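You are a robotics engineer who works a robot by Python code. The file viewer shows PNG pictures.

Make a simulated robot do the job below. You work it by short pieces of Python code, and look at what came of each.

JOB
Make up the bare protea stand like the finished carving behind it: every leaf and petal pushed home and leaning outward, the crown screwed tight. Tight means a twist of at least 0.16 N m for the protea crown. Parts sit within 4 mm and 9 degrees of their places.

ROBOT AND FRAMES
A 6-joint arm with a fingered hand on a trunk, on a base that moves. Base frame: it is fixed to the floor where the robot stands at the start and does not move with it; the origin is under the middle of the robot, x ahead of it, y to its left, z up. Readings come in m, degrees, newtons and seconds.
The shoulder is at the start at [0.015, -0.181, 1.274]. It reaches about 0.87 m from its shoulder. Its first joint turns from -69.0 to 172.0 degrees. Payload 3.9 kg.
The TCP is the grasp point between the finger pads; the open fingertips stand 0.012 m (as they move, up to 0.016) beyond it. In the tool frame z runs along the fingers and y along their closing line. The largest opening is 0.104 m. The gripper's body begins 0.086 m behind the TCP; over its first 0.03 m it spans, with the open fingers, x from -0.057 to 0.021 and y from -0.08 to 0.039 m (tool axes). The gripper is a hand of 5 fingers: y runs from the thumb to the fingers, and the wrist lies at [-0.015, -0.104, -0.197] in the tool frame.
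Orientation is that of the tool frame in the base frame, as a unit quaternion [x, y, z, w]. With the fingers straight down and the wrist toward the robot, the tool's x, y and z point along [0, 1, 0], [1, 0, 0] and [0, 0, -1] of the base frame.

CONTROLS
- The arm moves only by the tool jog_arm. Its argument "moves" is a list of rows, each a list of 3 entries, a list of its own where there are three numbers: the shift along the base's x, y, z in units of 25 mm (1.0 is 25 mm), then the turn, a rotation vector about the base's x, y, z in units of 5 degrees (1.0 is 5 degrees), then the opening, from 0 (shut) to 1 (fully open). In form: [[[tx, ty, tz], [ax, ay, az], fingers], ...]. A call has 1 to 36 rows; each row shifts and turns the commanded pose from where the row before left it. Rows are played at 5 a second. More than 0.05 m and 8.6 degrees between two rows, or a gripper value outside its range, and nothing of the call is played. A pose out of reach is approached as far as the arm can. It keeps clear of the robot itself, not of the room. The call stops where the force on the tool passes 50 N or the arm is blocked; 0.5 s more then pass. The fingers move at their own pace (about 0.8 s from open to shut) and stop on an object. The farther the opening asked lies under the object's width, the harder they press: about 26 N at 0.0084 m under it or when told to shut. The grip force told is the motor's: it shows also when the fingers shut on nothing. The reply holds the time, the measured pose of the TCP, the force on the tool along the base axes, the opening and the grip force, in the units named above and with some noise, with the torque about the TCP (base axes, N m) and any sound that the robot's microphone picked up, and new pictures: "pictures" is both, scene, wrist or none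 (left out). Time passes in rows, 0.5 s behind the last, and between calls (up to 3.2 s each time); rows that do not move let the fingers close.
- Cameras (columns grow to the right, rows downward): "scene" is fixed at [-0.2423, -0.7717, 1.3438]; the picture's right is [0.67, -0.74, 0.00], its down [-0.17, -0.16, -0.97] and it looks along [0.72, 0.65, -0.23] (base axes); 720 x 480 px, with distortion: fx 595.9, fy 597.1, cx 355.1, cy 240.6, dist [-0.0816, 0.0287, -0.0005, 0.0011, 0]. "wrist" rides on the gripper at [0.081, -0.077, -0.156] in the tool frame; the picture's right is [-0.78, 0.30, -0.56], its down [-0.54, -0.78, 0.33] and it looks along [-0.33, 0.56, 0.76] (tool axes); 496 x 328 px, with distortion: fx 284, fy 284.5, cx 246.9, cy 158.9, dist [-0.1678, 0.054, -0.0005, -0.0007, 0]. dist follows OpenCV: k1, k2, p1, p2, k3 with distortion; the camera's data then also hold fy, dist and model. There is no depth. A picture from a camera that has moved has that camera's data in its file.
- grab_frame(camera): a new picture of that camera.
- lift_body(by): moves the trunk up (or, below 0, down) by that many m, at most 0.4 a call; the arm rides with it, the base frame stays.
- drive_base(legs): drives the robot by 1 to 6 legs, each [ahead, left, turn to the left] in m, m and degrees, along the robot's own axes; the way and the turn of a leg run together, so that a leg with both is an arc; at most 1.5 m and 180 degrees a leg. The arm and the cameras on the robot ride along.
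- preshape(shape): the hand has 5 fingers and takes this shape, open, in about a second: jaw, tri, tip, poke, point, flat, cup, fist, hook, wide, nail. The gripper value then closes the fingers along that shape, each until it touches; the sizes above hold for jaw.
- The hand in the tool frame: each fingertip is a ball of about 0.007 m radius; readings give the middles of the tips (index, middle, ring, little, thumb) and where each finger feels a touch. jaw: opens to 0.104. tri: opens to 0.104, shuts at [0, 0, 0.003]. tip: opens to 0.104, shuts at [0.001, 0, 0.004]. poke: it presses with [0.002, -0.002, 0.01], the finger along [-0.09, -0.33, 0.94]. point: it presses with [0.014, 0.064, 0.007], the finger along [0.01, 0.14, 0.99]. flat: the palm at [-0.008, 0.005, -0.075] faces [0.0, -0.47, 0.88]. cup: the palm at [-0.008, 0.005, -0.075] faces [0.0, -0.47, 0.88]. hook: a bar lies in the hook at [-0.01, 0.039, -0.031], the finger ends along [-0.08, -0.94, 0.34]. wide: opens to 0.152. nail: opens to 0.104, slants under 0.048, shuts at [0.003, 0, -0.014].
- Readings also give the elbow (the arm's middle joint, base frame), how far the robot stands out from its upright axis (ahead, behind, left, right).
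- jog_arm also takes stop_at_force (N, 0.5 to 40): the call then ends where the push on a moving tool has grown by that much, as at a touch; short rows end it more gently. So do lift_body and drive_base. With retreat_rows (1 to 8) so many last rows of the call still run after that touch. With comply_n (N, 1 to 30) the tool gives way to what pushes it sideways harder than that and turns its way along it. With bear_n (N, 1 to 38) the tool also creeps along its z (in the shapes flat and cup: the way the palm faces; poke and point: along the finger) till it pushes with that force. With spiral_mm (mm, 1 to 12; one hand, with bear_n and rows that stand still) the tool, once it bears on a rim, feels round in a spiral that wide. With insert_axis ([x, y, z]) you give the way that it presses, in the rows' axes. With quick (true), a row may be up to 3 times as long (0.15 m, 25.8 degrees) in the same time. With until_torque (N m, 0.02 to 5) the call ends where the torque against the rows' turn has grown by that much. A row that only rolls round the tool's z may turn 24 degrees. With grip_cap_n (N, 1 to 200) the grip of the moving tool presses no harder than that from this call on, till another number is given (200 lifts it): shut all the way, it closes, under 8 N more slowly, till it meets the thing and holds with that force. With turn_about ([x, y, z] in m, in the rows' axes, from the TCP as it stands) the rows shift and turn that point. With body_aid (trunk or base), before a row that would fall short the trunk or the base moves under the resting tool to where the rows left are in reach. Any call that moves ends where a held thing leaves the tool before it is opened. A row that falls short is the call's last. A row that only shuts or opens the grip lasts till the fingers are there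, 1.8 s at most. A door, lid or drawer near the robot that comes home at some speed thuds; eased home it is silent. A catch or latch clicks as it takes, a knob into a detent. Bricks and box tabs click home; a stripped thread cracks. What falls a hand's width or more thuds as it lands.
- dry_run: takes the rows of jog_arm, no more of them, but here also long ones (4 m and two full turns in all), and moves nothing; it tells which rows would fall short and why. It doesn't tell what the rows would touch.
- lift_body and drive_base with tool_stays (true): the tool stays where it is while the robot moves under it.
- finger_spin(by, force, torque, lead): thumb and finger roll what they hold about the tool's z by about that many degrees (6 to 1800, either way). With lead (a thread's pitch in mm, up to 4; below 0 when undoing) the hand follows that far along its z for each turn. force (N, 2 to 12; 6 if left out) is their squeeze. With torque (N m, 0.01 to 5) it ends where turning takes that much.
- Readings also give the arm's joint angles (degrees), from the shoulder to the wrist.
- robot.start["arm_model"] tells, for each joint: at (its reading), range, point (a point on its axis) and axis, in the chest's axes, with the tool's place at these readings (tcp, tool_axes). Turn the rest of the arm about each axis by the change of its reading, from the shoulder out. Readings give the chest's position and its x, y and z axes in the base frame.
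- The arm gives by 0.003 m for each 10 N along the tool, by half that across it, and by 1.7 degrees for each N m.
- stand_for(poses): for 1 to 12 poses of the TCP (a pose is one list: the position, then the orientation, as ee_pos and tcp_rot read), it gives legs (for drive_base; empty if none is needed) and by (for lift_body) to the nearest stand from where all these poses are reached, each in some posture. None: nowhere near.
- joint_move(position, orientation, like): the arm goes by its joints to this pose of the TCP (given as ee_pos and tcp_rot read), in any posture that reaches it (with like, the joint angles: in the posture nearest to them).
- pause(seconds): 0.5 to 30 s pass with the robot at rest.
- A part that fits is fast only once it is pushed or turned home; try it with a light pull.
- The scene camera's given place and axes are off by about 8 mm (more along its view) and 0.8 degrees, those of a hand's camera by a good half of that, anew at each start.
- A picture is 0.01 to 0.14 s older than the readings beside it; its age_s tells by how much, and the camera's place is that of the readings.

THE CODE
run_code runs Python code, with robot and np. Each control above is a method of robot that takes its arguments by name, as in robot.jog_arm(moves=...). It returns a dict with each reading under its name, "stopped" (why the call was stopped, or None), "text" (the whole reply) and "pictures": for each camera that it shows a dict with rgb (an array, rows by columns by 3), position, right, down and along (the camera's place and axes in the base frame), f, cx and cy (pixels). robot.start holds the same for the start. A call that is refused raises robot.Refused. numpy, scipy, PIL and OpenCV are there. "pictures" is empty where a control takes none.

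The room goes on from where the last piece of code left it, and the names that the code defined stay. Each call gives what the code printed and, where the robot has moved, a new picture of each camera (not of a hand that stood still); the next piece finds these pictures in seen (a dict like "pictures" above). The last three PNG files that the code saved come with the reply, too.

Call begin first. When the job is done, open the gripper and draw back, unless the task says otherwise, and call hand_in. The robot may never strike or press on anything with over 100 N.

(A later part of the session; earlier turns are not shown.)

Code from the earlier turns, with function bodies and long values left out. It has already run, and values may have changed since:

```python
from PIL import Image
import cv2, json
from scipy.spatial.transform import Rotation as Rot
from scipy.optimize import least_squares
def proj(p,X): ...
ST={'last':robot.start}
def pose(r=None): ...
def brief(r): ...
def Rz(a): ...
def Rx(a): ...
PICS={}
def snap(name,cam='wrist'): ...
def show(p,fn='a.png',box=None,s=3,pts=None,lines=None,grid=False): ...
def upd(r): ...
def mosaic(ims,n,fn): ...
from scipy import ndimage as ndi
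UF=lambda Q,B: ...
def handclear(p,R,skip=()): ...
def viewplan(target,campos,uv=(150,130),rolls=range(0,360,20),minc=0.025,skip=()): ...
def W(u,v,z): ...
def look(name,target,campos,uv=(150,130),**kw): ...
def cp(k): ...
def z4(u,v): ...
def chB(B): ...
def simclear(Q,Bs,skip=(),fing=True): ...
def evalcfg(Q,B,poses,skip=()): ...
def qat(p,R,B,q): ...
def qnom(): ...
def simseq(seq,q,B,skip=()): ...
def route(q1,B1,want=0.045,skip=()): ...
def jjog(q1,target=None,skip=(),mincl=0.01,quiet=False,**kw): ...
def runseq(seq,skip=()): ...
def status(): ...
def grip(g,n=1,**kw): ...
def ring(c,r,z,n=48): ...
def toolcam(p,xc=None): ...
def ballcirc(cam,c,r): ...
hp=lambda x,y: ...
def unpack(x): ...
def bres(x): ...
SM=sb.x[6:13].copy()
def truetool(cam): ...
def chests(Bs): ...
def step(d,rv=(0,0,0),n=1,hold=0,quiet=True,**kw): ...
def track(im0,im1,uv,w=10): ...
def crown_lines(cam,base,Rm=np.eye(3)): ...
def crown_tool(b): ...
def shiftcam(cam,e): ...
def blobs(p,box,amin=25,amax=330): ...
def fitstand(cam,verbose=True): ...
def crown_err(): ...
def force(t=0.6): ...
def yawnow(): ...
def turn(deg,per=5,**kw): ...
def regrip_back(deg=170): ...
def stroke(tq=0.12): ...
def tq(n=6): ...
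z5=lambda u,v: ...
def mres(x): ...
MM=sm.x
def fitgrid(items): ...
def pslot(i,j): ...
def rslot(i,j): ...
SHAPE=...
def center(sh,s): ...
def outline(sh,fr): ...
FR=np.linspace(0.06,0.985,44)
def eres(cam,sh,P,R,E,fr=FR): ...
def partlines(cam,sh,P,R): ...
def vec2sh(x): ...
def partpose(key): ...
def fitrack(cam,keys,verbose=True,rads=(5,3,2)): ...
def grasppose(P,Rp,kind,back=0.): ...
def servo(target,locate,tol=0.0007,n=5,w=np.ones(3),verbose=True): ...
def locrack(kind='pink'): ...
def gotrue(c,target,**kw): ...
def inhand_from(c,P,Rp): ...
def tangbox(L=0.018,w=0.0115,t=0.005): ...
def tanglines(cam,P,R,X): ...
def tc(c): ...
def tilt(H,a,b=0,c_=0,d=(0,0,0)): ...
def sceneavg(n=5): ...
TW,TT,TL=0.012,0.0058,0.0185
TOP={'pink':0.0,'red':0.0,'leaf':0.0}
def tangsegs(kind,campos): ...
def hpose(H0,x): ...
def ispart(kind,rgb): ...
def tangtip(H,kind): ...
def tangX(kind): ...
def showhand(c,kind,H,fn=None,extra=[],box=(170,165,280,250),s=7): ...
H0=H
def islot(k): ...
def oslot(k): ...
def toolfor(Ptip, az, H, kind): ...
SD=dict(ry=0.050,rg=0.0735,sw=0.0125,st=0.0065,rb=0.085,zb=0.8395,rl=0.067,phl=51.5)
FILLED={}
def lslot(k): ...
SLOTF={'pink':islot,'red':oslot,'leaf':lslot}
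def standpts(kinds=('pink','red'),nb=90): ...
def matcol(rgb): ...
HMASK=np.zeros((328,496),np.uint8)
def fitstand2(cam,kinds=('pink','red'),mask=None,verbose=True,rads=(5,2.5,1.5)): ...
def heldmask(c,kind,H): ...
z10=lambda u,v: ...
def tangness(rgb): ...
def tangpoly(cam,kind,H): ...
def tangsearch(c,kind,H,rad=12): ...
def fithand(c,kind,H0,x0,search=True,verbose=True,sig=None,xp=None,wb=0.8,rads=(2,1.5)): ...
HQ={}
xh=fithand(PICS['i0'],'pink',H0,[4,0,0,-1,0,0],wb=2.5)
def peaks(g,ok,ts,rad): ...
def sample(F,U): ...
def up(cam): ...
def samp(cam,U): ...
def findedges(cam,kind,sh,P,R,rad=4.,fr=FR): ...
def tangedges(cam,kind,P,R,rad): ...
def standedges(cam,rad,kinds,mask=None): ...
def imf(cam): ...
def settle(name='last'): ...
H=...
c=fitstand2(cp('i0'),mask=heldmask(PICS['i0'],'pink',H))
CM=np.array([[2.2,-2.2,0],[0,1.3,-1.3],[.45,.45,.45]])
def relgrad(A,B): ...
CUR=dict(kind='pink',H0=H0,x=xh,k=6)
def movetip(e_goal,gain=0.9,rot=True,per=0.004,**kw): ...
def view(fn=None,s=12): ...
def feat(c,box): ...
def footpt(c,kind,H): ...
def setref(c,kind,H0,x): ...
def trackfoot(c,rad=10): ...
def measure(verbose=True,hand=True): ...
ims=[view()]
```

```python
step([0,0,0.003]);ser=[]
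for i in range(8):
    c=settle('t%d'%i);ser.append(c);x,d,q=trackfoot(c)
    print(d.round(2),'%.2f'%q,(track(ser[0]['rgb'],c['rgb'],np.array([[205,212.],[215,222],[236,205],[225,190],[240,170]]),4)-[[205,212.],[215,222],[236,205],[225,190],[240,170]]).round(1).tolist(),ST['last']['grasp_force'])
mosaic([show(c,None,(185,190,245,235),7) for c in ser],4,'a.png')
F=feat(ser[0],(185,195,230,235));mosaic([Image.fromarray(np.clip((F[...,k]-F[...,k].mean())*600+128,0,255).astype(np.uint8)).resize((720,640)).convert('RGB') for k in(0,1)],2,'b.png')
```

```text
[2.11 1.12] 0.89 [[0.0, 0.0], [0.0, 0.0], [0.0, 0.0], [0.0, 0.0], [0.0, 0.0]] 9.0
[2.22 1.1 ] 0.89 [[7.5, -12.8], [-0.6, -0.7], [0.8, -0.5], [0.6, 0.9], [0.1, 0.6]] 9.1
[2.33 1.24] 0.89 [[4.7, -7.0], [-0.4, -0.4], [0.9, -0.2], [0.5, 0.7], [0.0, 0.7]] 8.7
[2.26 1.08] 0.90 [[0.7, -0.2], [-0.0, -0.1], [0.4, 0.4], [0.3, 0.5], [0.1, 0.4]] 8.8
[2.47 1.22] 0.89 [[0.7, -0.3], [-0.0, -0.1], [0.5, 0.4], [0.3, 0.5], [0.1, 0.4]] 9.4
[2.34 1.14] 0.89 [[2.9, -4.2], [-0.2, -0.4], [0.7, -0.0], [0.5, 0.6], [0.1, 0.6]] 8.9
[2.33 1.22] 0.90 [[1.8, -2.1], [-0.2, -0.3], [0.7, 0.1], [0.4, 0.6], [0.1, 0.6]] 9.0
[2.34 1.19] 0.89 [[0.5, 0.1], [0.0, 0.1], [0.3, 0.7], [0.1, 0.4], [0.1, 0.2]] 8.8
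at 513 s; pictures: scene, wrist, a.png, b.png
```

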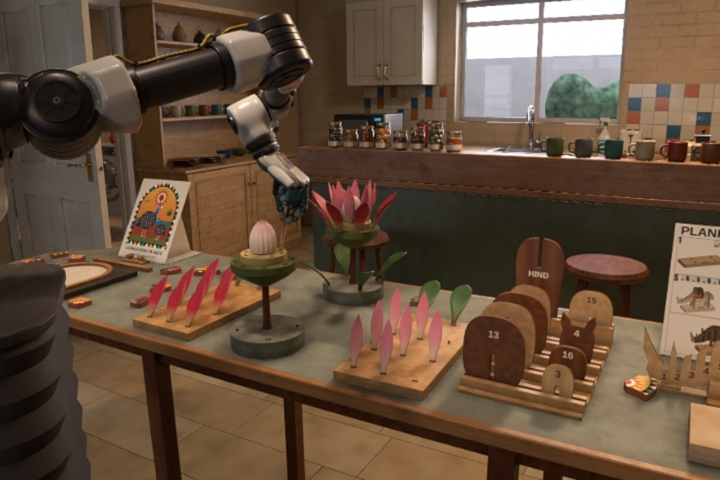

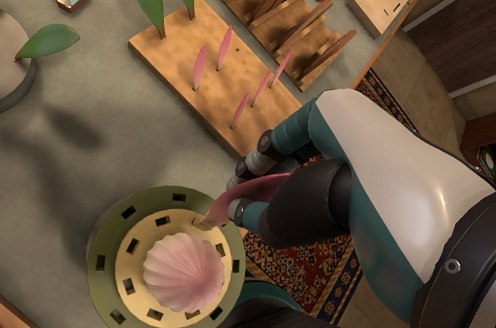

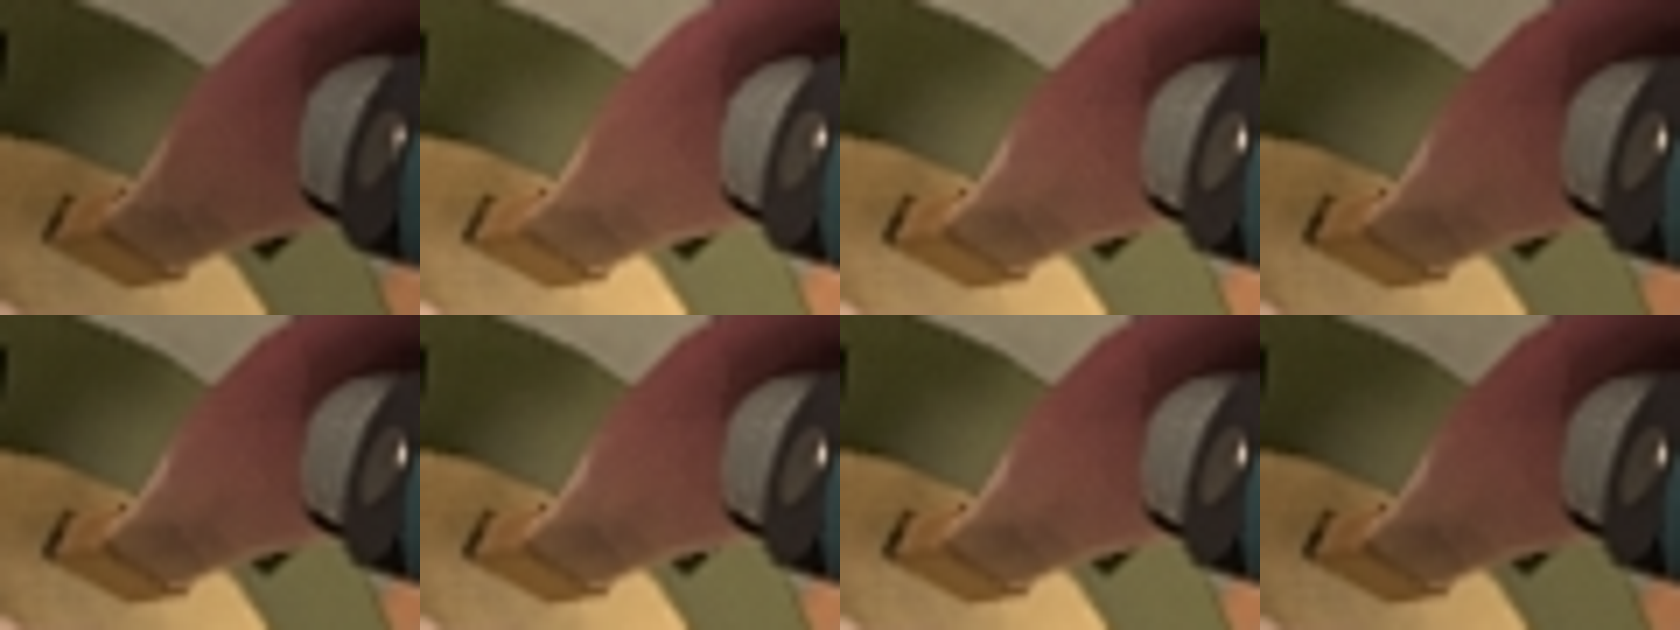

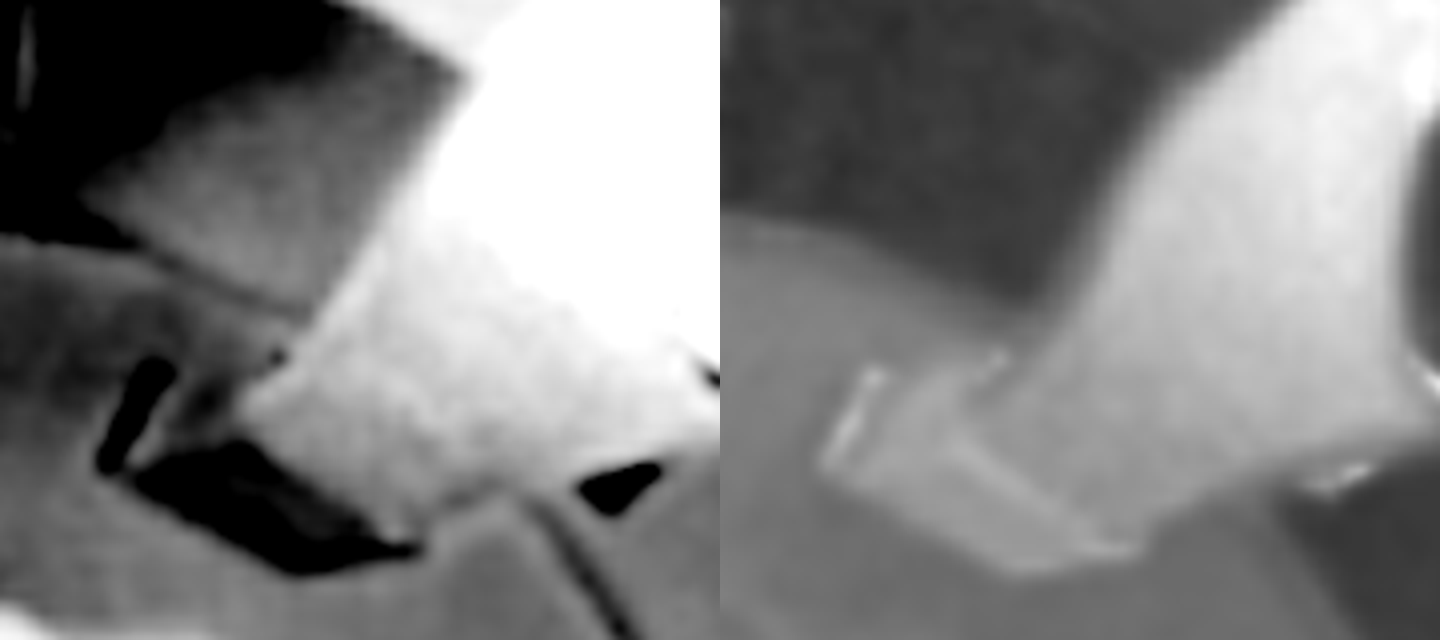

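```python
def chroma(A): 
    a=np.log(A+6);return np.stack([1.3*(a[...,0]-a[...,1]),a[...,2]-a[...,1],0.12*a.mean(-1)],-1)
def trackpts(cam,kind,H):
    sh=SHAPE[kind];Rm=H[1].as_matrix();fr=np.arange(0.03,0.62,0.02);O=outline(sh,fr).mean(1);O2=outline(sh,fr+0.01).mean(1);X=[];X2=[];g=[]
    for sd in(0,1): X+=list(O[sd]);X2+=list(O2[sd]);g+=[sd]*len(fr)
    cp_=Rm.T@(cam['position']-H[0]);a=np.sign(cp_[0]);b=np.sign(cp_[1]);arc=lambda t:np.c_[a*0.0027*np.cos(t),b*0.0056*np.sin(t),0*t+TOP[kind]]
    t=np.radians([-45,-25,-8,8,25,45,62,78,92,108]);X+=list(arc(t));X2+=list(arc(t+0.05));g+=[2]*len(t)
    for A,B,n in tangsegs(kind,cp_):
        for u in np.linspace(0,1,n): X.append(A+(B-A)*u);X2.append(A+(B-A)*(u+0.05));g.append(3)
    return np.array(X),np.array(X2),np.array(g)
def ptsedges(c,kind,H,X,X2,g,off,rad,sign=None):
    cam=tc(c);Rm=H[1].as_matrix();U=proj(cam,X@Rm.T+H[0]);T=proj(cam,X2@Rm.T+H[0])-U;T/=np.linalg.norm(T,axis=1)[:,None];N=np.c_[T[:,1],-T[:,0]]
    if sign is None:
        Cn=X.copy();Cn[:,1]=0;Cn[g==2]=[0,0,TOP[kind]+0.002];Cn[g==3]=[0,0,TOP[kind]-TL/2];sign=np.sign(((U-proj(cam,Cn@Rm.T+H[0]))*N).sum(1))
        for sd in(0,1): sign[g==sd]=np.sign(sign[g==sd].sum())
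    N*=sign[:,None];ts=np.arange(-rad,rad+.01,0.25);S=(U+off[:,None]*N)[:,None]+ts[None,:,None]*N[:,None];n_=N[:,None]
    D=chroma(samp(c,S-0.6*n_))-chroma(samp(c,S+0.6*n_));gr=np.linalg.norm(D,axis=2);A=samp(c,S-1.5*n_);B=samp(c,S+1.5*n_);D2=chroma(A)-chroma(B)
    if kind=='leaf': okb=(B.sum(2)>110)&((D2[...,0]<-0.05)|(D2[...,1]<-0.1)|(D2[...,0]>0.2));oka=np.abs(D2).max(2)>0.05
    else: okb=((D2[...,0]>0.1)|(D2[...,1]>0.15))&(A[...,0]>1.2*A[...,1]);oka=D2[...,1]>0.06
    ok=np.where((g<2)[:,None],okb,np.where((g==2)[:,None],oka,(tangness(A)>0.3)&(D2[...,0]>0.06)))&(gr>0.05)
    t,sc=peaks(gr,ok,ts,rad);return U+(off+t)[:,None]*N,N,off+t,sc>0,sign
THUMB=np.zeros((328,496),np.uint8);cv2.fillPoly(THUMB,[np.array([(222,226),(224,200),(236,193),(262,192),(280,165),(330,150),(400,328),(260,328)])],1)
def setref(c,kind,H0,x):
    H=hpose(H0,x);X,X2,g=trackpts(tc(c),kind,H);E,N,off,ok,sign=ptsedges(c,kind,H,X,X2,g,np.zeros(len(X)),3.)
    ok&=THUMB[E[:,1].astype(int),E[:,0].astype(int)]==0
    for gg in range(3):
        i=np.nonzero(ok&(g==gg))[0]
        if len(i)>=3: ok[i[np.abs(off[i]-ndi.median_filter(off[i],5,mode='nearest'))>0.7]]=False
    ok&=~((g==3)&(np.abs(off)>0.9))
    CUR['ref']=dict(X=X[ok],X2=X2[ok],g=g[ok],off=off[ok],sign=sign[ok],x=np.array(x),u=footpt(c,kind,H),E=E[ok]);print('  ref points',np.bincount(g[ok],minlength=4))
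def trackfoot(c,slot=None,rads=(4,2,1.5)):
    R=CUR['ref'];kind=CUR['kind'];x=CUR['x'].copy();cam=tc(c);sg=np.array([4,2.5,1,0.8,.4,.3])
    for n_,rad in enumerate(rads):
        E,N,off,ok,_=ptsedges(c,kind,hpose(CUR['H0'],x),R['X'],R['X2'],R['g'],R['off'],rad,R['sign'])
        if n_==0: ok&=R['g']<3
        if slot is not None: ok&=~((R['g']==3)&np.array([cv2.pointPolygonTest(slot.astype(np.float32),tuple(map(float,e)),True)>-2.2 for e in E]))
        if ok.sum()<8: return CUR['x'],np.zeros(2),0.
        def f(y):
            H=hpose(CUR['H0'],y);return np.r_[(((proj(cam,R['X']@H[1].as_matrix().T+H[0])-E)*N).sum(1)+R['off'])[ok]/0.35,(y-R['x'])/sg]
        s=least_squares(f,x,loss='soft_l1' if n_==0 else 'cauchy');x=s.x
    inl=np.abs(s.fun[:-6])<1.5;CUR['E']=E[ok][inl];CUR['ng']=np.bincount(R['g'][ok][inl],minlength=4)
    return x,footpt(c,kind,hpose(CUR['H0'],x))-R['u'],inl.sum()/len(ok)
def slotpoly(c):
    S,az=SLOTF[CUR['kind']](CUR['k']);return proj(c,S+Rz(az).apply([[a*SD['st']/2,b*SD['sw']/2,0] for a,b in((-1,-1),(-1,1),(1,1),(1,-1),(-1,-1))]))
def measure(verbose=True,hand=True):
    kind=CUR['kind'];c=settle();S,az=SLOTF[kind](CUR['k']);d=np.zeros(2);q=1
    H=hpose(CUR['H0'],CUR['x']);c=fitstand2(c,('leaf',) if kind=='leaf' else('pink','red'),mask=cv2.dilate(heldmask(c,kind,H),np.ones((3,3),np.uint8)),verbose=False)
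    if hand:
        x,d,q=trackfoot(c,slotpoly(c))
        if q>0.3: CUR['x']=x
    H=hpose(CUR['H0'],CUR['x'])
    p,R=truetool(c);tip=p+R.apply(tangtip(H,kind));Z=Rz(az);e=Z.inv().apply(tip-S);rv=np.degrees((Z.inv()*R*H[1]).as_rotvec())
    f=Z.inv().apply(ST['last']['mean force'])
    CUR.update(c=c,e=e,rv=rv,f=f,tool=(p,R),H=H,tip=tip,d=d,q=q)
    if verbose: print(' tip(r,t,z)',(e*1000).round(1),'rot',rv.round(1),'F',f.round(1),'| foot',d.round(1),'%.2f'%q,CUR.get('ng'),'| stand',c['q'])
    return e,rv
def view(fn=None,s=10):
    c=CUR['c'];kind=CUR['kind'];u=proj(c,CUR['tip'])
    return show(c,fn,(u[0]-20,u[1]-30,u[0]+38,u[1]+16),s,lines=[slotpoly(c),tangpoly(tc(c),kind,CUR['H'])],pts=CUR.get('E'))
setref(PICS['i0'],'pink',H0,[4.15,-1.7,0.5,-0.2,-0.1,0.05])
for k in('i0','hA','hB','t0','t1','t2','t3'): x,d,q=trackfoot(PICS[k]);print(k,x.round(1),d.round(2),round(q,2),CUR['ng'])
measure();mosaic([show(PICS['i0'],None,(180,180,250,235),10,pts=CUR['ref']['E']),view(s=12)],2,'a.png')
```

```text
ref points [ 7 30  7 12]
i0 [ 4.2 -1.7  0.5 -0.2 -0.1  0. ] [ 0. -0.] 1.0 [ 7 30  7 12]
hA [-0.6 -4.  12.7  1.2 -4.6  0.1] [0.55 0.66] 0.46 [ 3 18  4  1]
hB [ 0.4 -4.5  7.5  1.1 -3.7  0.1] [1.18 0.94] 0.55 [ 3 23  4  1]
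t0 [ 5.5 -3.3  0.6 -0.4  0.1 -0. ] [1.37 2.14] 0.64 [ 3 25  2  6]
t1 [ 6.2 -3.  -1.7 -0.5  0.7 -0. ] [1.3  2.13] 0.73 [ 3 25  3 10]
t2 [ 5.5 -3.   0.2 -0.7  0.1 -0. ] [1.51 2.18] 0.62 [ 3 24  2  6]
t3 [ 6.  -2.9  0.3 -0.9  0.6 -0. ] [1.58 2.17] 0.75 [ 5 26  4  7]
 tip(r,t,z) [-0.5  0.2  5.9] rot [0.  0.3 0. ] F [-0.1  0.2  0.1] | foot [2.1 2. ] 0.70 [ 5 27  5  2] | stand (221, 235)
at 514 s; pictures: scene, wrist, a.png
```

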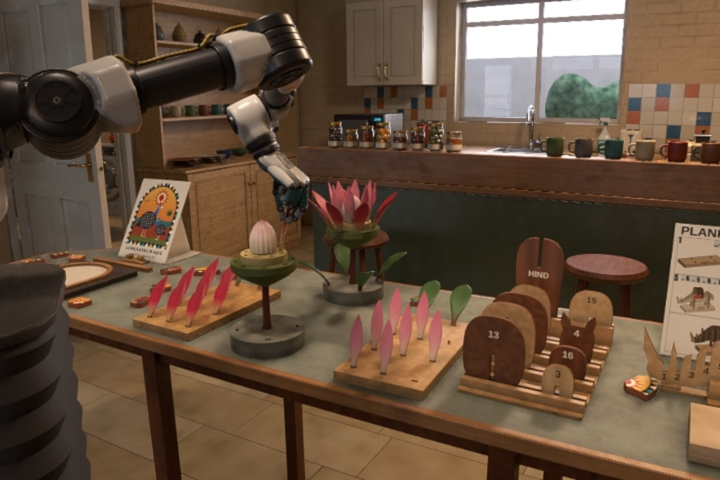

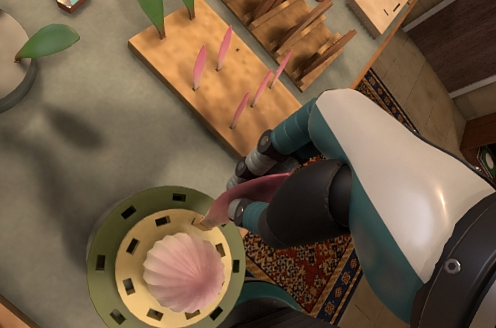

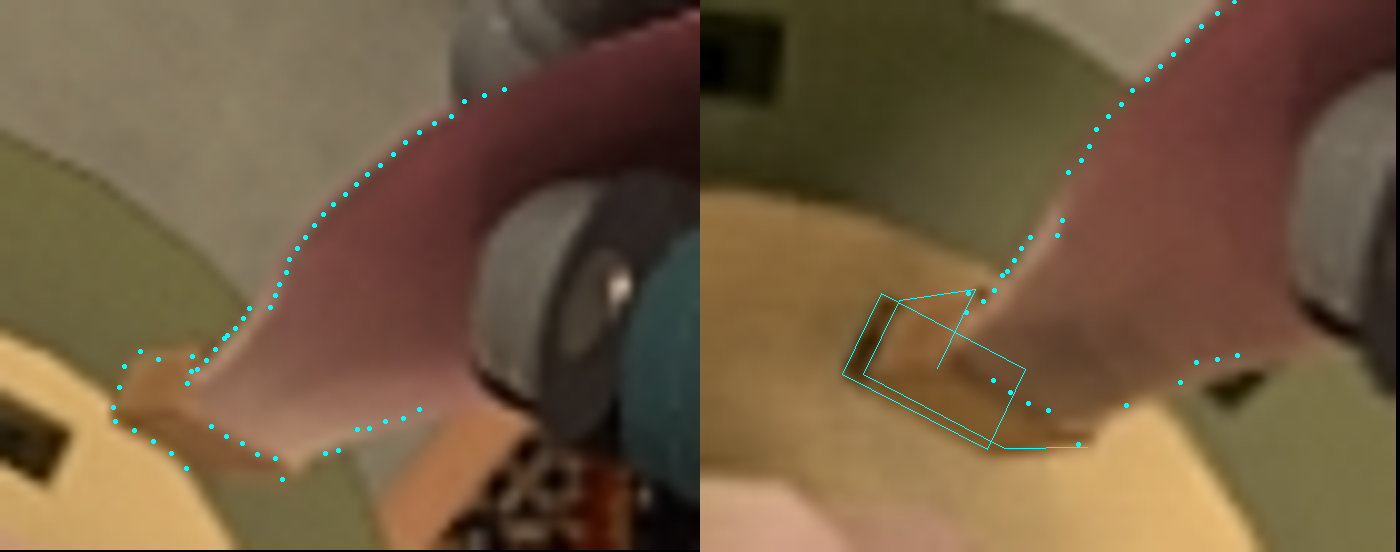

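```python
ims=[]
r=movetip([0.0003,0,0.002],rot=0,per=0.002,stop_at_force=2);measure();ims.append(view())
for h in(-0.001,-0.004):
    r=movetip([0.0002,0,h],gain=0.6 if h>-0.002 else 0,rot=0,per=0.001,stop_at_force=1.8);print(r['stopped']);measure();ims.append(view())
    if r['stopped']:break
mosaic(ims,3,'a.png')
```

```text
tip(r,t,z) [-0.8  0.5  2.1] rot [ 0.8  0.6 -0.4] F [ 0.1  0.3 -0.2] | foot [1. 2.] 0.57 [ 4 22  5  1] | stand (216, 231)
stopped in row 4: the force on the tool changed by as much as was asked; the commanded pose now lies on the row's line, as far along as the tool got
 tip(r,t,z) [-0.8  1.   0.7] rot [ 0.  -0.7 -0.1] F [0.7 0.3 1.5] | foot [1.2 2.1] 0.59 [ 3 23  6  1] | stand (214, 228)
at 517 s; pictures: scene, wrist, a.png
```

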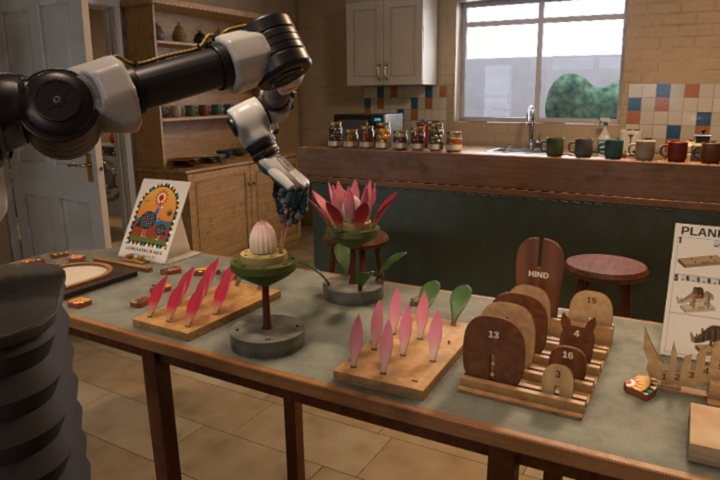

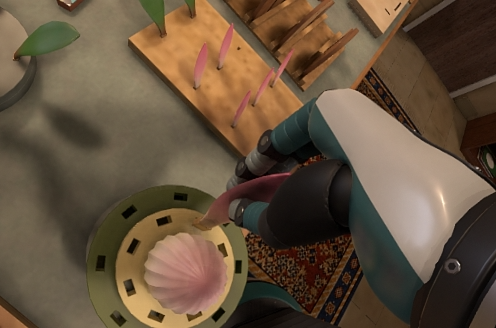

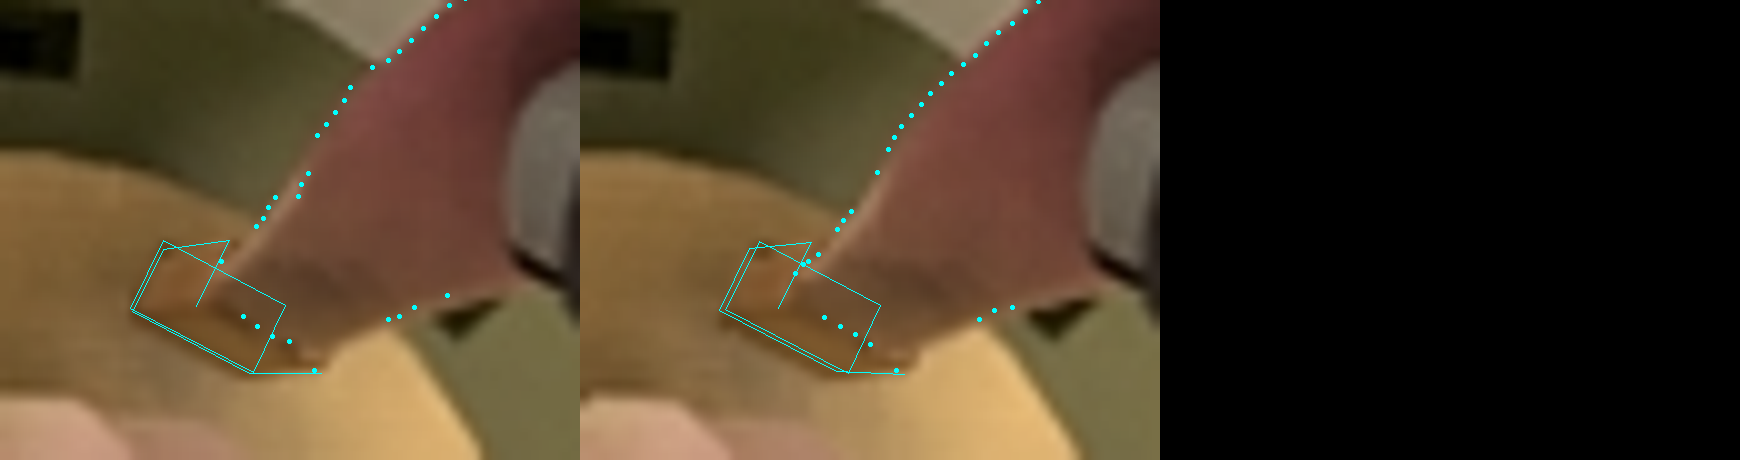

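```python
def stepS(d,**kw):
    S,az=SLOTF[CUR['kind']](CUR['k']);d=np.array(d,float)/1000;n=max(1,int(np.ceil(np.linalg.norm(d)/kw.pop('per',0.001))));return step(Rz(az).apply(d),n=n,**kw)
ims=[]
stepS([0,0,1.2],per=.002);stepS([1.4,-0.6,0],per=.002);measure();ims.append(view())
r=stepS([0,0,-4],stop_at_force=1.8);print(r['stopped']);measure();ims.append(view())
mosaic(ims,3,'a.png')
```

```text
tip(r,t,z) [0.5 0.6 1. ] rot [0.7 0.4 0.1] F [ 0.1 -0.2  0.4] | foot [1. 2.] 0.57 [ 4 22  4  2] | stand (209, 224)
None
 tip(r,t,z) [ 1.2 -0.6 -2.1] rot [ 0.4 -0.8 -0.4] F [ 0.3 -0.4  0.2] | foot [0.9 1.6] 0.59 [ 4 22  5  2] | stand (212, 226)
at 520 s; pictures: scene, wrist, a.png
```

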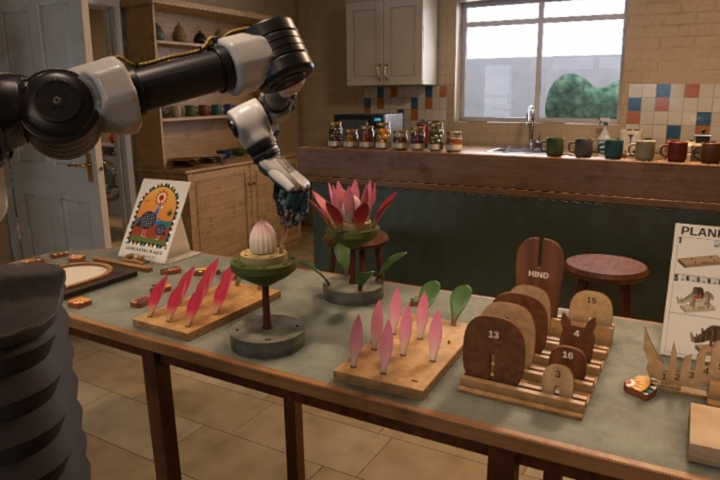

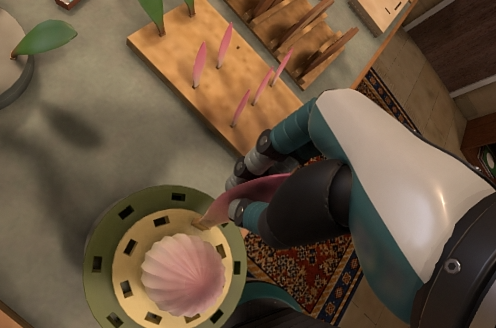

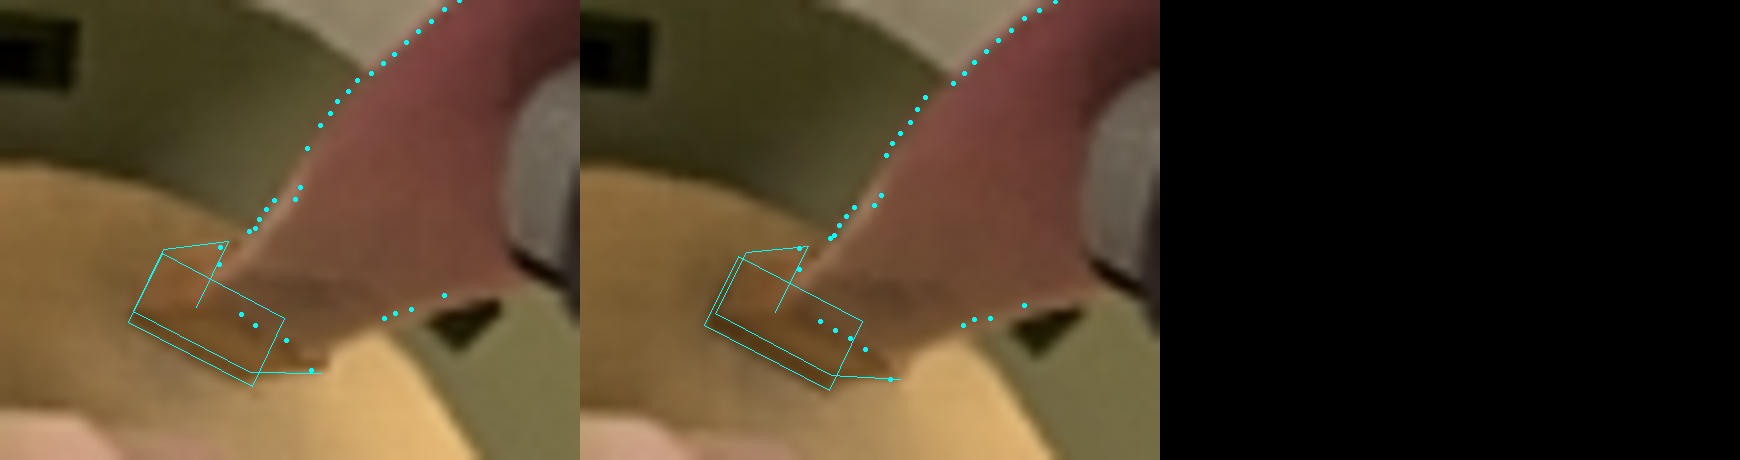

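```python
def extra(r): return [l for l in r['text'].split('\n') if l.split(':')[0] not in r or 'sound' in l or 'heard' in l]
ims=[]
for i in range(7):
    r=stepS([0,0,-3],stop_at_force=3);print(r['stopped'],extra(r));measure();ims.append(view(s=7))
    if r['stopped'] or CUR['f'][2]>2.5:break
mosaic(ims,4,'a.png')
```

```text
None []
 tip(r,t,z) [ 1.7 -0.7 -5.3] rot [-0.8 -2.5  0.3] F [-0.2 -0.1 -0.2] | foot [1.4 1.6] 0.61 [ 3 24  5  2] | stand (201, 216)
None []
 tip(r,t,z) [ 1.7 -0.8 -7.8] rot [-1.4 -2.7 -0.3] F [0.5 0.1 0.1] | foot [1.5 1.5] 0.54 [ 4 19  5  2] | stand (195, 207)
None []
 tip(r,t,z) [  1.3   0.8 -10.1] rot [-0.5 -1.  -6.5] F [-0.1  0.1  1.8] | foot [-0.2  1.8] 0.62 [ 6 23  6  0] | stand (187, 196)
stopped in row 3: the force on the tool changed by as much as was asked; the commanded pose now lies on the row's line, as far along as the tool got []
 tip(r,t,z) [ -1.6   1.8 -11. ] rot [ 1.9  1.7 -0.4] F [-0.5 -0.3  2.3] | foot [-1.2  3.1] 0.55 [ 6 20  5  0] | stand (186, 194)
at 527 s; pictures: scene, wrist, a.png
```

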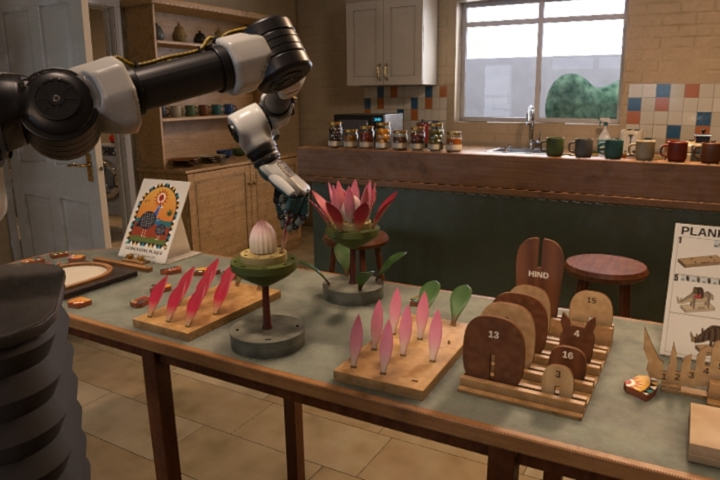

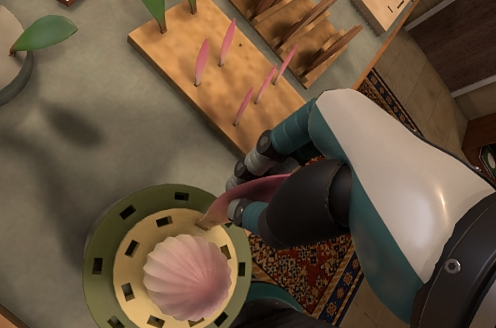

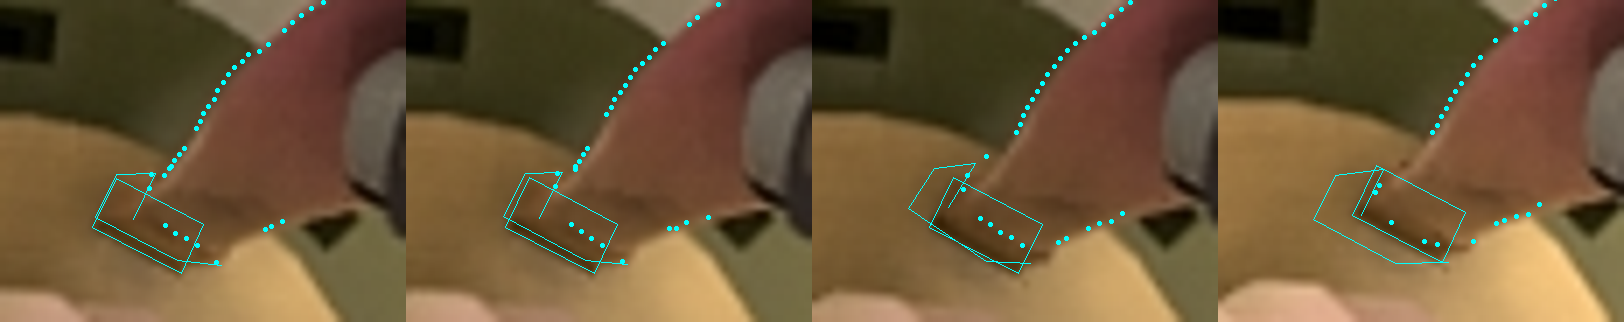

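```python
CUR['x']=np.array([6.0,-3.0,0,-0.5,0.3,0]);CUR['E']=None;ims=[]
for i in range(10):
    r=stepS([0,0,-1.5],per=0.00075,stop_at_force=6);print(r['stopped'],extra(r),r['ft_force'],r['touch'][4]);measure(hand=False);ims.append(show(CUR['c'],None,(180,190,250,240),5))
    if CUR['f'][2]>7 or CUR['e'][2]<-0.0195:break
mosaic(ims,5,'a.png')
```

```text
None [] [0.3, 0.4, 5.2] [-0.0005, -0.0032, 0.0034]
 tip(r,t,z) [ -0.1   0.1 -11.5] rot [0.8 1.8 0.1] F [-0.  -0.   3.9] | foot [0. 0.] 1.00 [ 6 20  5  0] | stand (183, 195)
None [] [0.1, -0.6, 6.0] [-0.0001, -0.0027, 0.0035]
 tip(r,t,z) [ -0.5   0.1 -12.5] rot [0.7 1.6 0. ] F [0.3 0.  5.2] | foot [0. 0.] 1.00 [ 6 20  5  0] | stand (180, 192)
None [] [0.0, 0.0, 8.5] [0.0002, -0.003, 0.0028]
 tip(r,t,z) [ -0.3   0.2 -13. ] rot [0.8 1.6 0. ] F [-0.3 -0.2  8.1] | foot [0. 0.] 1.00 [ 6 20  5  0] | stand (180, 192)
at 530 s; pictures: scene, wrist, a.png
```

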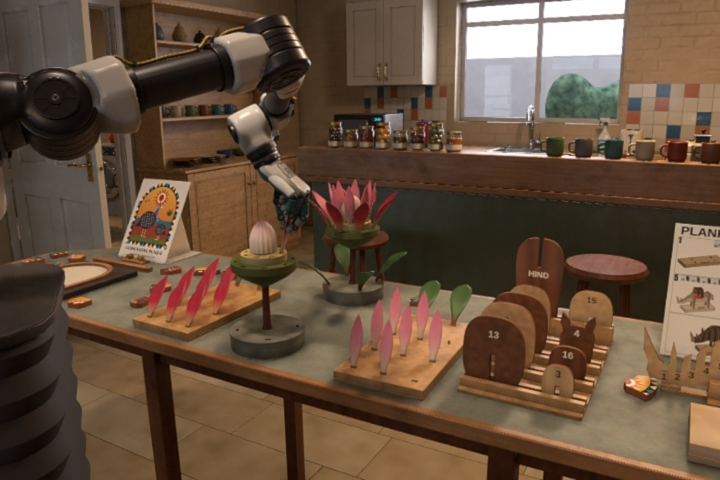

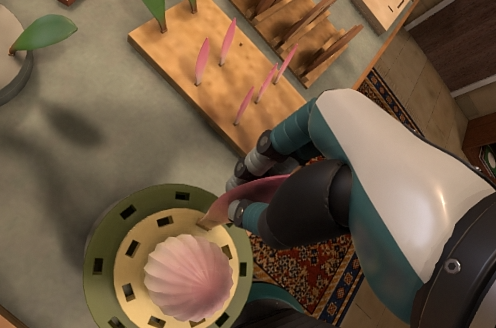

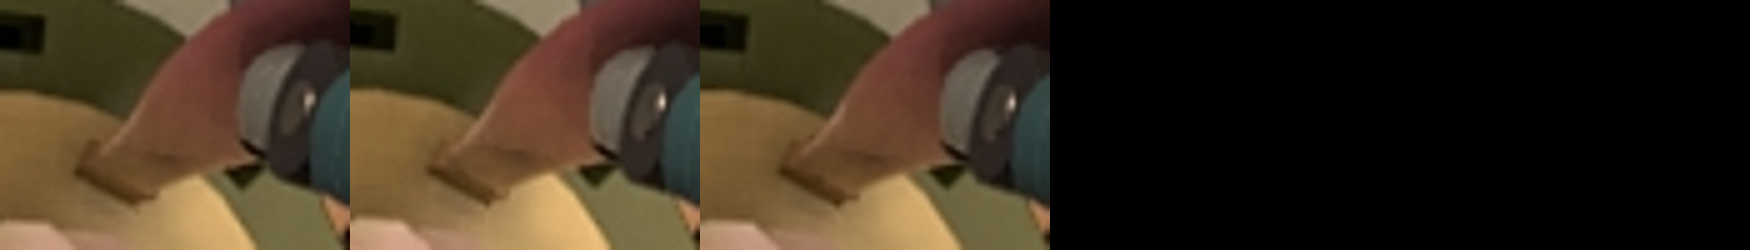

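```python
grip(0.0,2,grip_cap_n=12);ims=[];ims2=[]
def scz(): return show(sceneavg(4),None,(268,232,298,262),11)
for i in range(6):
    measure(hand=False);ims.append(show(CUR['c'],None,(185,195,235,235),7));ims2.append(scz())
    if CUR['f'][2]>13.5 or CUR['e'][2]<-0.0195:break
    r=stepS([0,0,-1.5],per=0.00075,stop_at_force=6);print(r['stopped'],extra(r),r['ft_force'],r['touch'][4])
mosaic(ims,6,'a.png');mosaic(ims2,6,'b.png')
```

```text
tip(r,t,z) [ -0.4   0.2 -13.1] rot [0.8 1.6 0. ] F [-0.5 -0.1  8.3] | foot [0. 0.] 1.00 [ 6 20  5  0] | stand (181, 192)
None [] [-0.4, 0.6, 10.6] [0.0004, -0.003, 0.0028]
 tip(r,t,z) [ -0.3   0.4 -13.4] rot [1.  1.6 0.1] F [-0.5 -0.3 11. ] | foot [0. 0.] 1.00 [ 6 20  5  0] | stand (180, 192)
None [] [-0.9, 0.0, 12.1] [0.0005, -0.0032, 0.0031]
 tip(r,t,z) [ -0.3   0.2 -14.5] rot [0.9 1.6 0.1] F [-1.1  0.4 12.9] | foot [0. 0.] 1.00 [ 6 20  5  0] | stand (178, 192)
None [] [-0.2, 1.3, 12.3] [0.0003, -0.0028, 0.0027]
 tip(r,t,z) [ -0.6   0.4 -15. ] rot [0.9 1.6 0.1] F [-0.9  0.2 13. ] | foot [0. 0.] 1.00 [ 6 20  5  0] | stand (177, 190)
None [] [-1.7, 3.3, 3.8] [0.0017, -0.0035, 0.002]
 tip(r,t,z) [ -2.3  -0.1 -21.8] rot [0.8 1.8 0.1] F [-4.4  0.4  3.1] | foot [0. 0.] 1.00 [ 6 20  5  0] | stand (167, 184)
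at 536 s; pictures: scene, wrist, b.png
```

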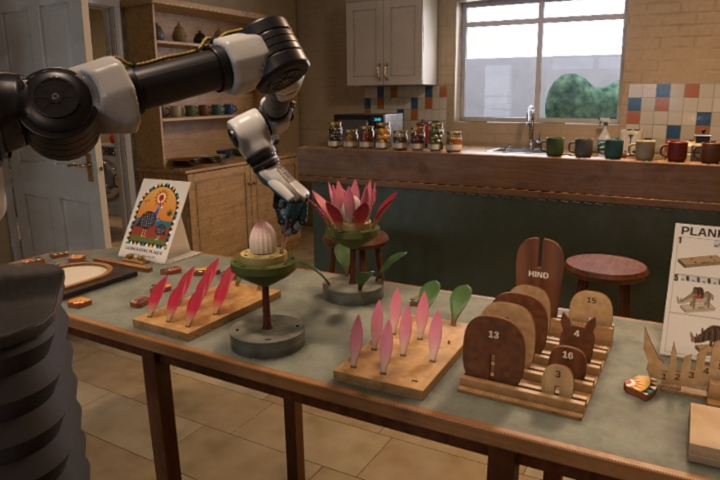

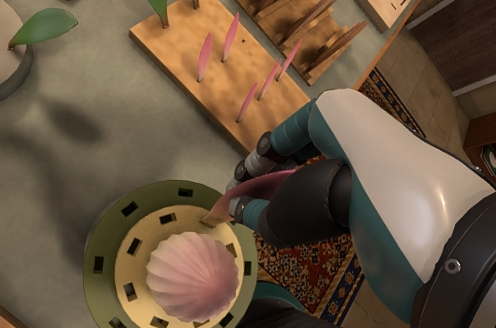

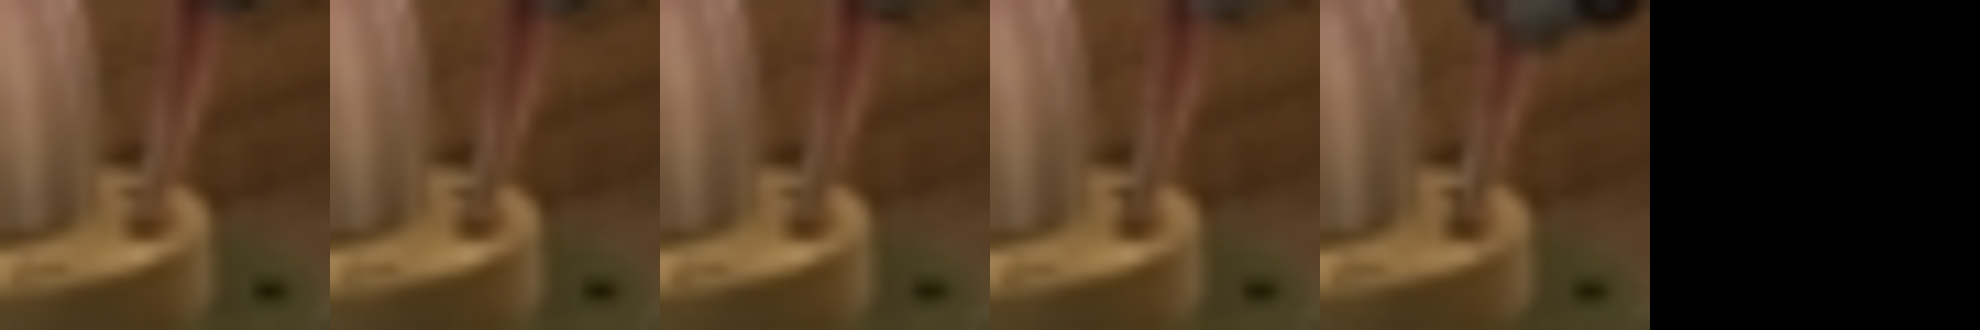

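```python
stepS([-1.0,0,1.0]);measure(hand=False)
for i in range(4):
    r=stepS([0,0,0.8]);measure(hand=False)
    if CUR['f'][2]<-2.5:break
ims=[show(PICS['m1'],None,(75,85,125,170),8),show(PICS['m2'],None,(75,90,125,175),8),show(PICS['m1'],None,(20,50,120,100),8)]
mosaic(ims[:2]+[show(CUR['c'],None,(185,170,235,255),8)],3,'a.png');ims[2].save('b.png')
```

```text
tip(r,t,z) [ -2.5  -0.1 -21.4] rot [0.7 1.8 0.1] F [-3.4  0.1  1.4] | foot [0. 0.] 1.00 [ 6 20  5  0] | stand (167, 186)
 tip(r,t,z) [ -2.6  -0.3 -21.4] rot [0.8 1.8 0.1] F [-3.8  1.1  0.5] | foot [0. 0.] 1.00 [ 6 20  5  0] | stand (168, 185)
 tip(r,t,z) [ -2.5  -0.  -21. ] rot [0.8 1.7 0.1] F [-5.   0.6 -1.9] | foot [0. 0.] 1.00 [ 6 20  5  0] | stand (167, 185)
 tip(r,t,z) [ -2.4  -0.1 -20.7] rot [0.8 1.7 0.2] F [-5.3  1.  -3.4] | foot [0. 0.] 1.00 [ 6 20  5  0] | stand (166, 185)
at 540 s; pictures: scene, wrist, a.png, b.png
```

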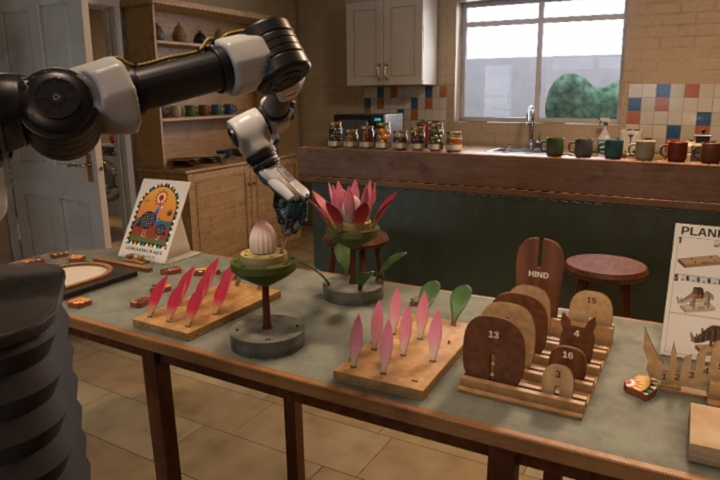

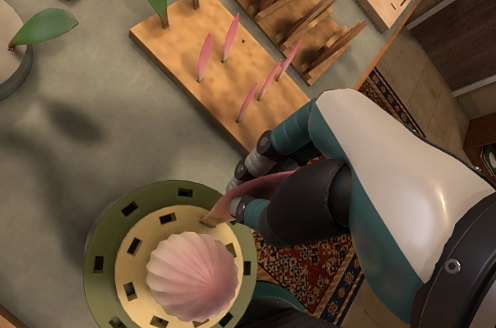

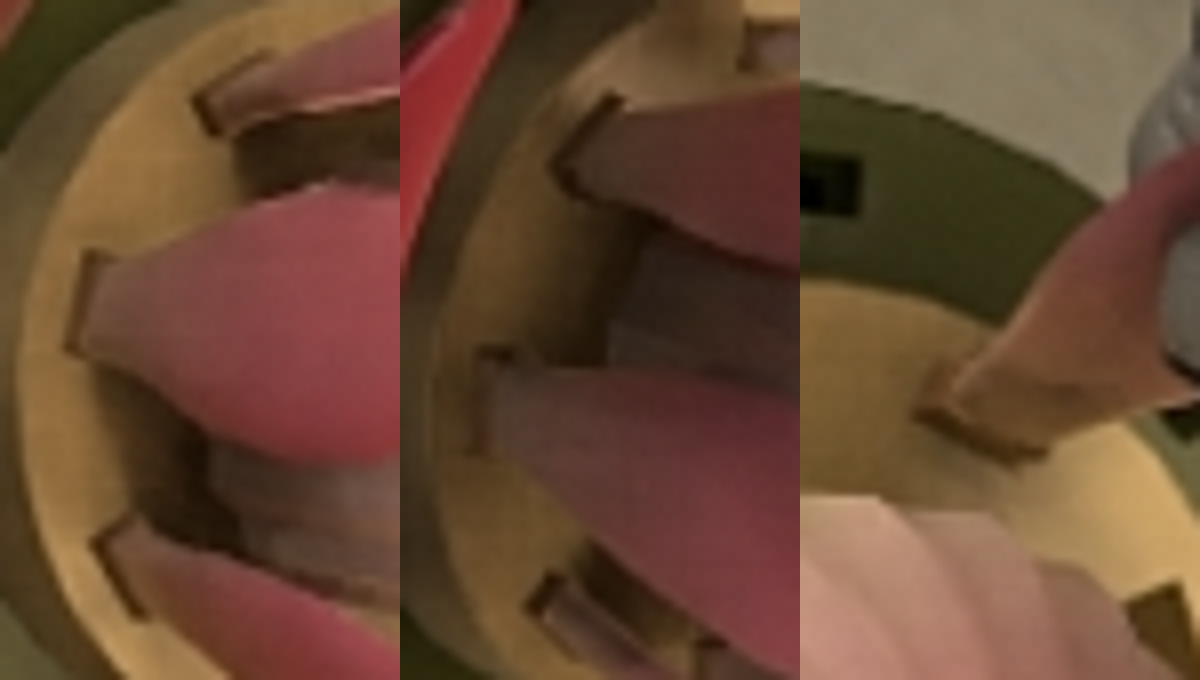

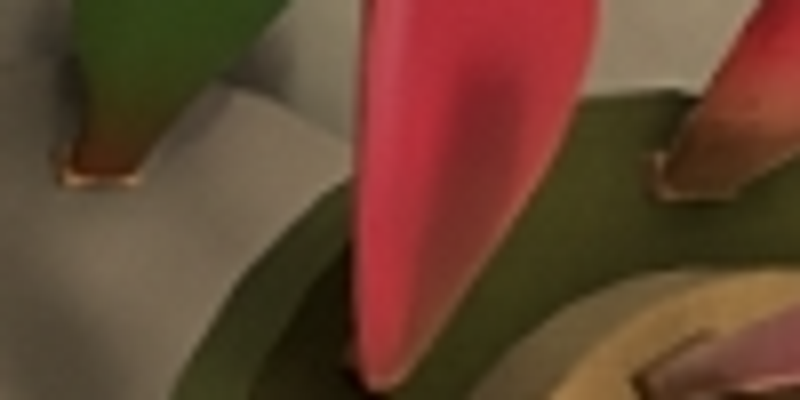

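```python
stepS([-0.7,0,-0.8]);r=grip(0.22,3);brief(r)
def backout(d,**kw):
    p,R=pose();return step(-R.apply([0,0,d]),n=max(1,int(d/0.012)),stop_at_force=3,**kw)
r=backout(0.075);brief(r);FILLED[('pink',6)]=True
c=fitstand2(settle('j0'),mask=HMASK)
def fitplaced(cams,kind,k,verbose=True,x0=None):
    S,az=SLOTF[kind](k);Z=Rz(az);x=np.zeros(6) if x0 is None else np.array(x0,float)
    ps=lambda x:(S+Z.apply(x[:3]/1000),Z*Rot.from_rotvec(np.radians(x[3:])))
    for rad in(6,3,2):
        Es=[findedges(c,kind,SHAPE[kind],*ps(x),rad) for c in cams]
        s=least_squares(lambda x:np.concatenate([eres(c,SHAPE[kind],*ps(x),E)/0.5 for c,E in zip(cams,Es) if len(E)]+[x/np.array([.4,.4,8,3,4,2])]),x,loss='soft_l1');x=s.x
    if verbose: print(kind,k,'offset mm/deg',x.round(1),[len(E) for E in Es],'med',np.median(np.abs(s.fun[:-6])*.5).round(2))
    return x,ps(x)
x,pp=fitplaced([c],'pink',6,x0=[0,0,3,0,0,0]);show(c,'a.png',(120,150,280,300),7,lines=partlines(c,SHAPE['pink'],*pp))
# the model's petals, with the same shape model
SM_own=SM.copy()
def modelfit():
    global SM
    out=[]
    SM=np.r_[MM[:2],SM_own[2:6],MM[6]]
    try:
        cams=[cp(k) for k in('m1','m2')]
        for c in cams: up(c)
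        for kd in('pink','red'):
            for k in range(8): out.append(fitplaced(cams,kd,k,x0=[0,0,3,0,-2,0]))
    finally: SM=SM_own.copy()
    return cams,out
cams,out=modelfit();mosaic([show(c,None,(20,20,260,290),3,lines=[l for i,(x,pp) in enumerate(out) for l in partlines(c,SHAPE['pink' if i<8 else 'red'],*pp)[::2]]) for c in cams],2,'b.png')
```

```text
t543 p [0.5767 0.1765 1.0705] F [0.3, -0.6, -0.5] T [-0.03, 0.02, -0.01] gap 0.0248 gf 0.0 J [-25.6, 109.8, 0.0, 80.7, -92.4, 78.0, -53.5] 
t548 p [0.5784 0.1629 1.1464] F [0.3, -0.6, -0.6] T [0.0, 0.0, 0.0] gap 0.0248 gf 0.1 J [-6.1, 103.6, 0.0, 81.8, -101.1, 95.5, -60.2] 
stand fit [67 60  0 67 67  0] [-1.5  1.7  0.6] [0.   0.02 0.07] med 0.13
pink 6 offset mm/deg [-0.6  0.1  3.2  1.8  0.3  1.4] [60] med 0.18
pink 0 offset mm/deg [ -1.    0.4   5.5  -3.9  -2.8 -13.7] [42, 36] med 0.5
pink 1 offset mm/deg [-1.5  2.1  3.9 -1.1 -2.1 -5.1] [42, 63] med 0.28
pink 2 offset mm/deg [ 2.6  3.9 -2.  -0.7 -5.6 -5.9] [55, 35] med 0.35
pink 3 offset mm/deg [ 1.2  0.2  1.  -1.  -3.3  4.3] [51, 43] med 0.24
pink 4 offset mm/deg [ 2.  -2.   7.4 -4.3 -1.2 -5.8] [44, 41] med 0.41
pink 5 offset mm/deg [-0.7 -0.1  4.7 -0.  -1.7 -0.9] [59, 39] med 0.24
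pink 6 offset mm/deg [-0.6 -0.3  4.   0.9 -2.9  2.4] [53, 37] med 0.23
pink 7 offset mm/deg [-2.9  1.1  4.7 -0.2 -1.1 -4.5] [31, 45] med 0.21
red 0 offset mm/deg [ 1.   0.3  4.6 -1.3 -3.   0.7] [25, 70] med 0.17
red 1 offset mm/deg [ 0.6  1.7  4.9 -1.7 -1.6 -1.5] [51, 67] med 0.21
red 2 offset mm/deg [ 0.3  7.1  8.4  2.6 -0.1 -1. ] [53, 43] med 0.33
red 3 offset mm/deg [ 1.4  1.5  6.7 -0.  -0.8  0.6] [66, 48] med 0.36
red 4 offset mm/deg [ 1.1 -2.7  6.9 -0.8 -1.   2.6] [67, 69] med 0.26
red 5 offset mm/deg [ 0.8 -0.9  5.5  0.4 -1.7  2.2] [70, 64] med 0.18
red 6 offset mm/deg [ 0.  -0.2  5.5  0.4 -2.4  1.3] [50, 20] med 0.12
red 7 offset mm/deg [ 0.   0.3  5.6 -0.2 -2.8  1.4] [65, 49] med 0.21
at 548 s; pictures: scene, wrist, a.png, b.png
```

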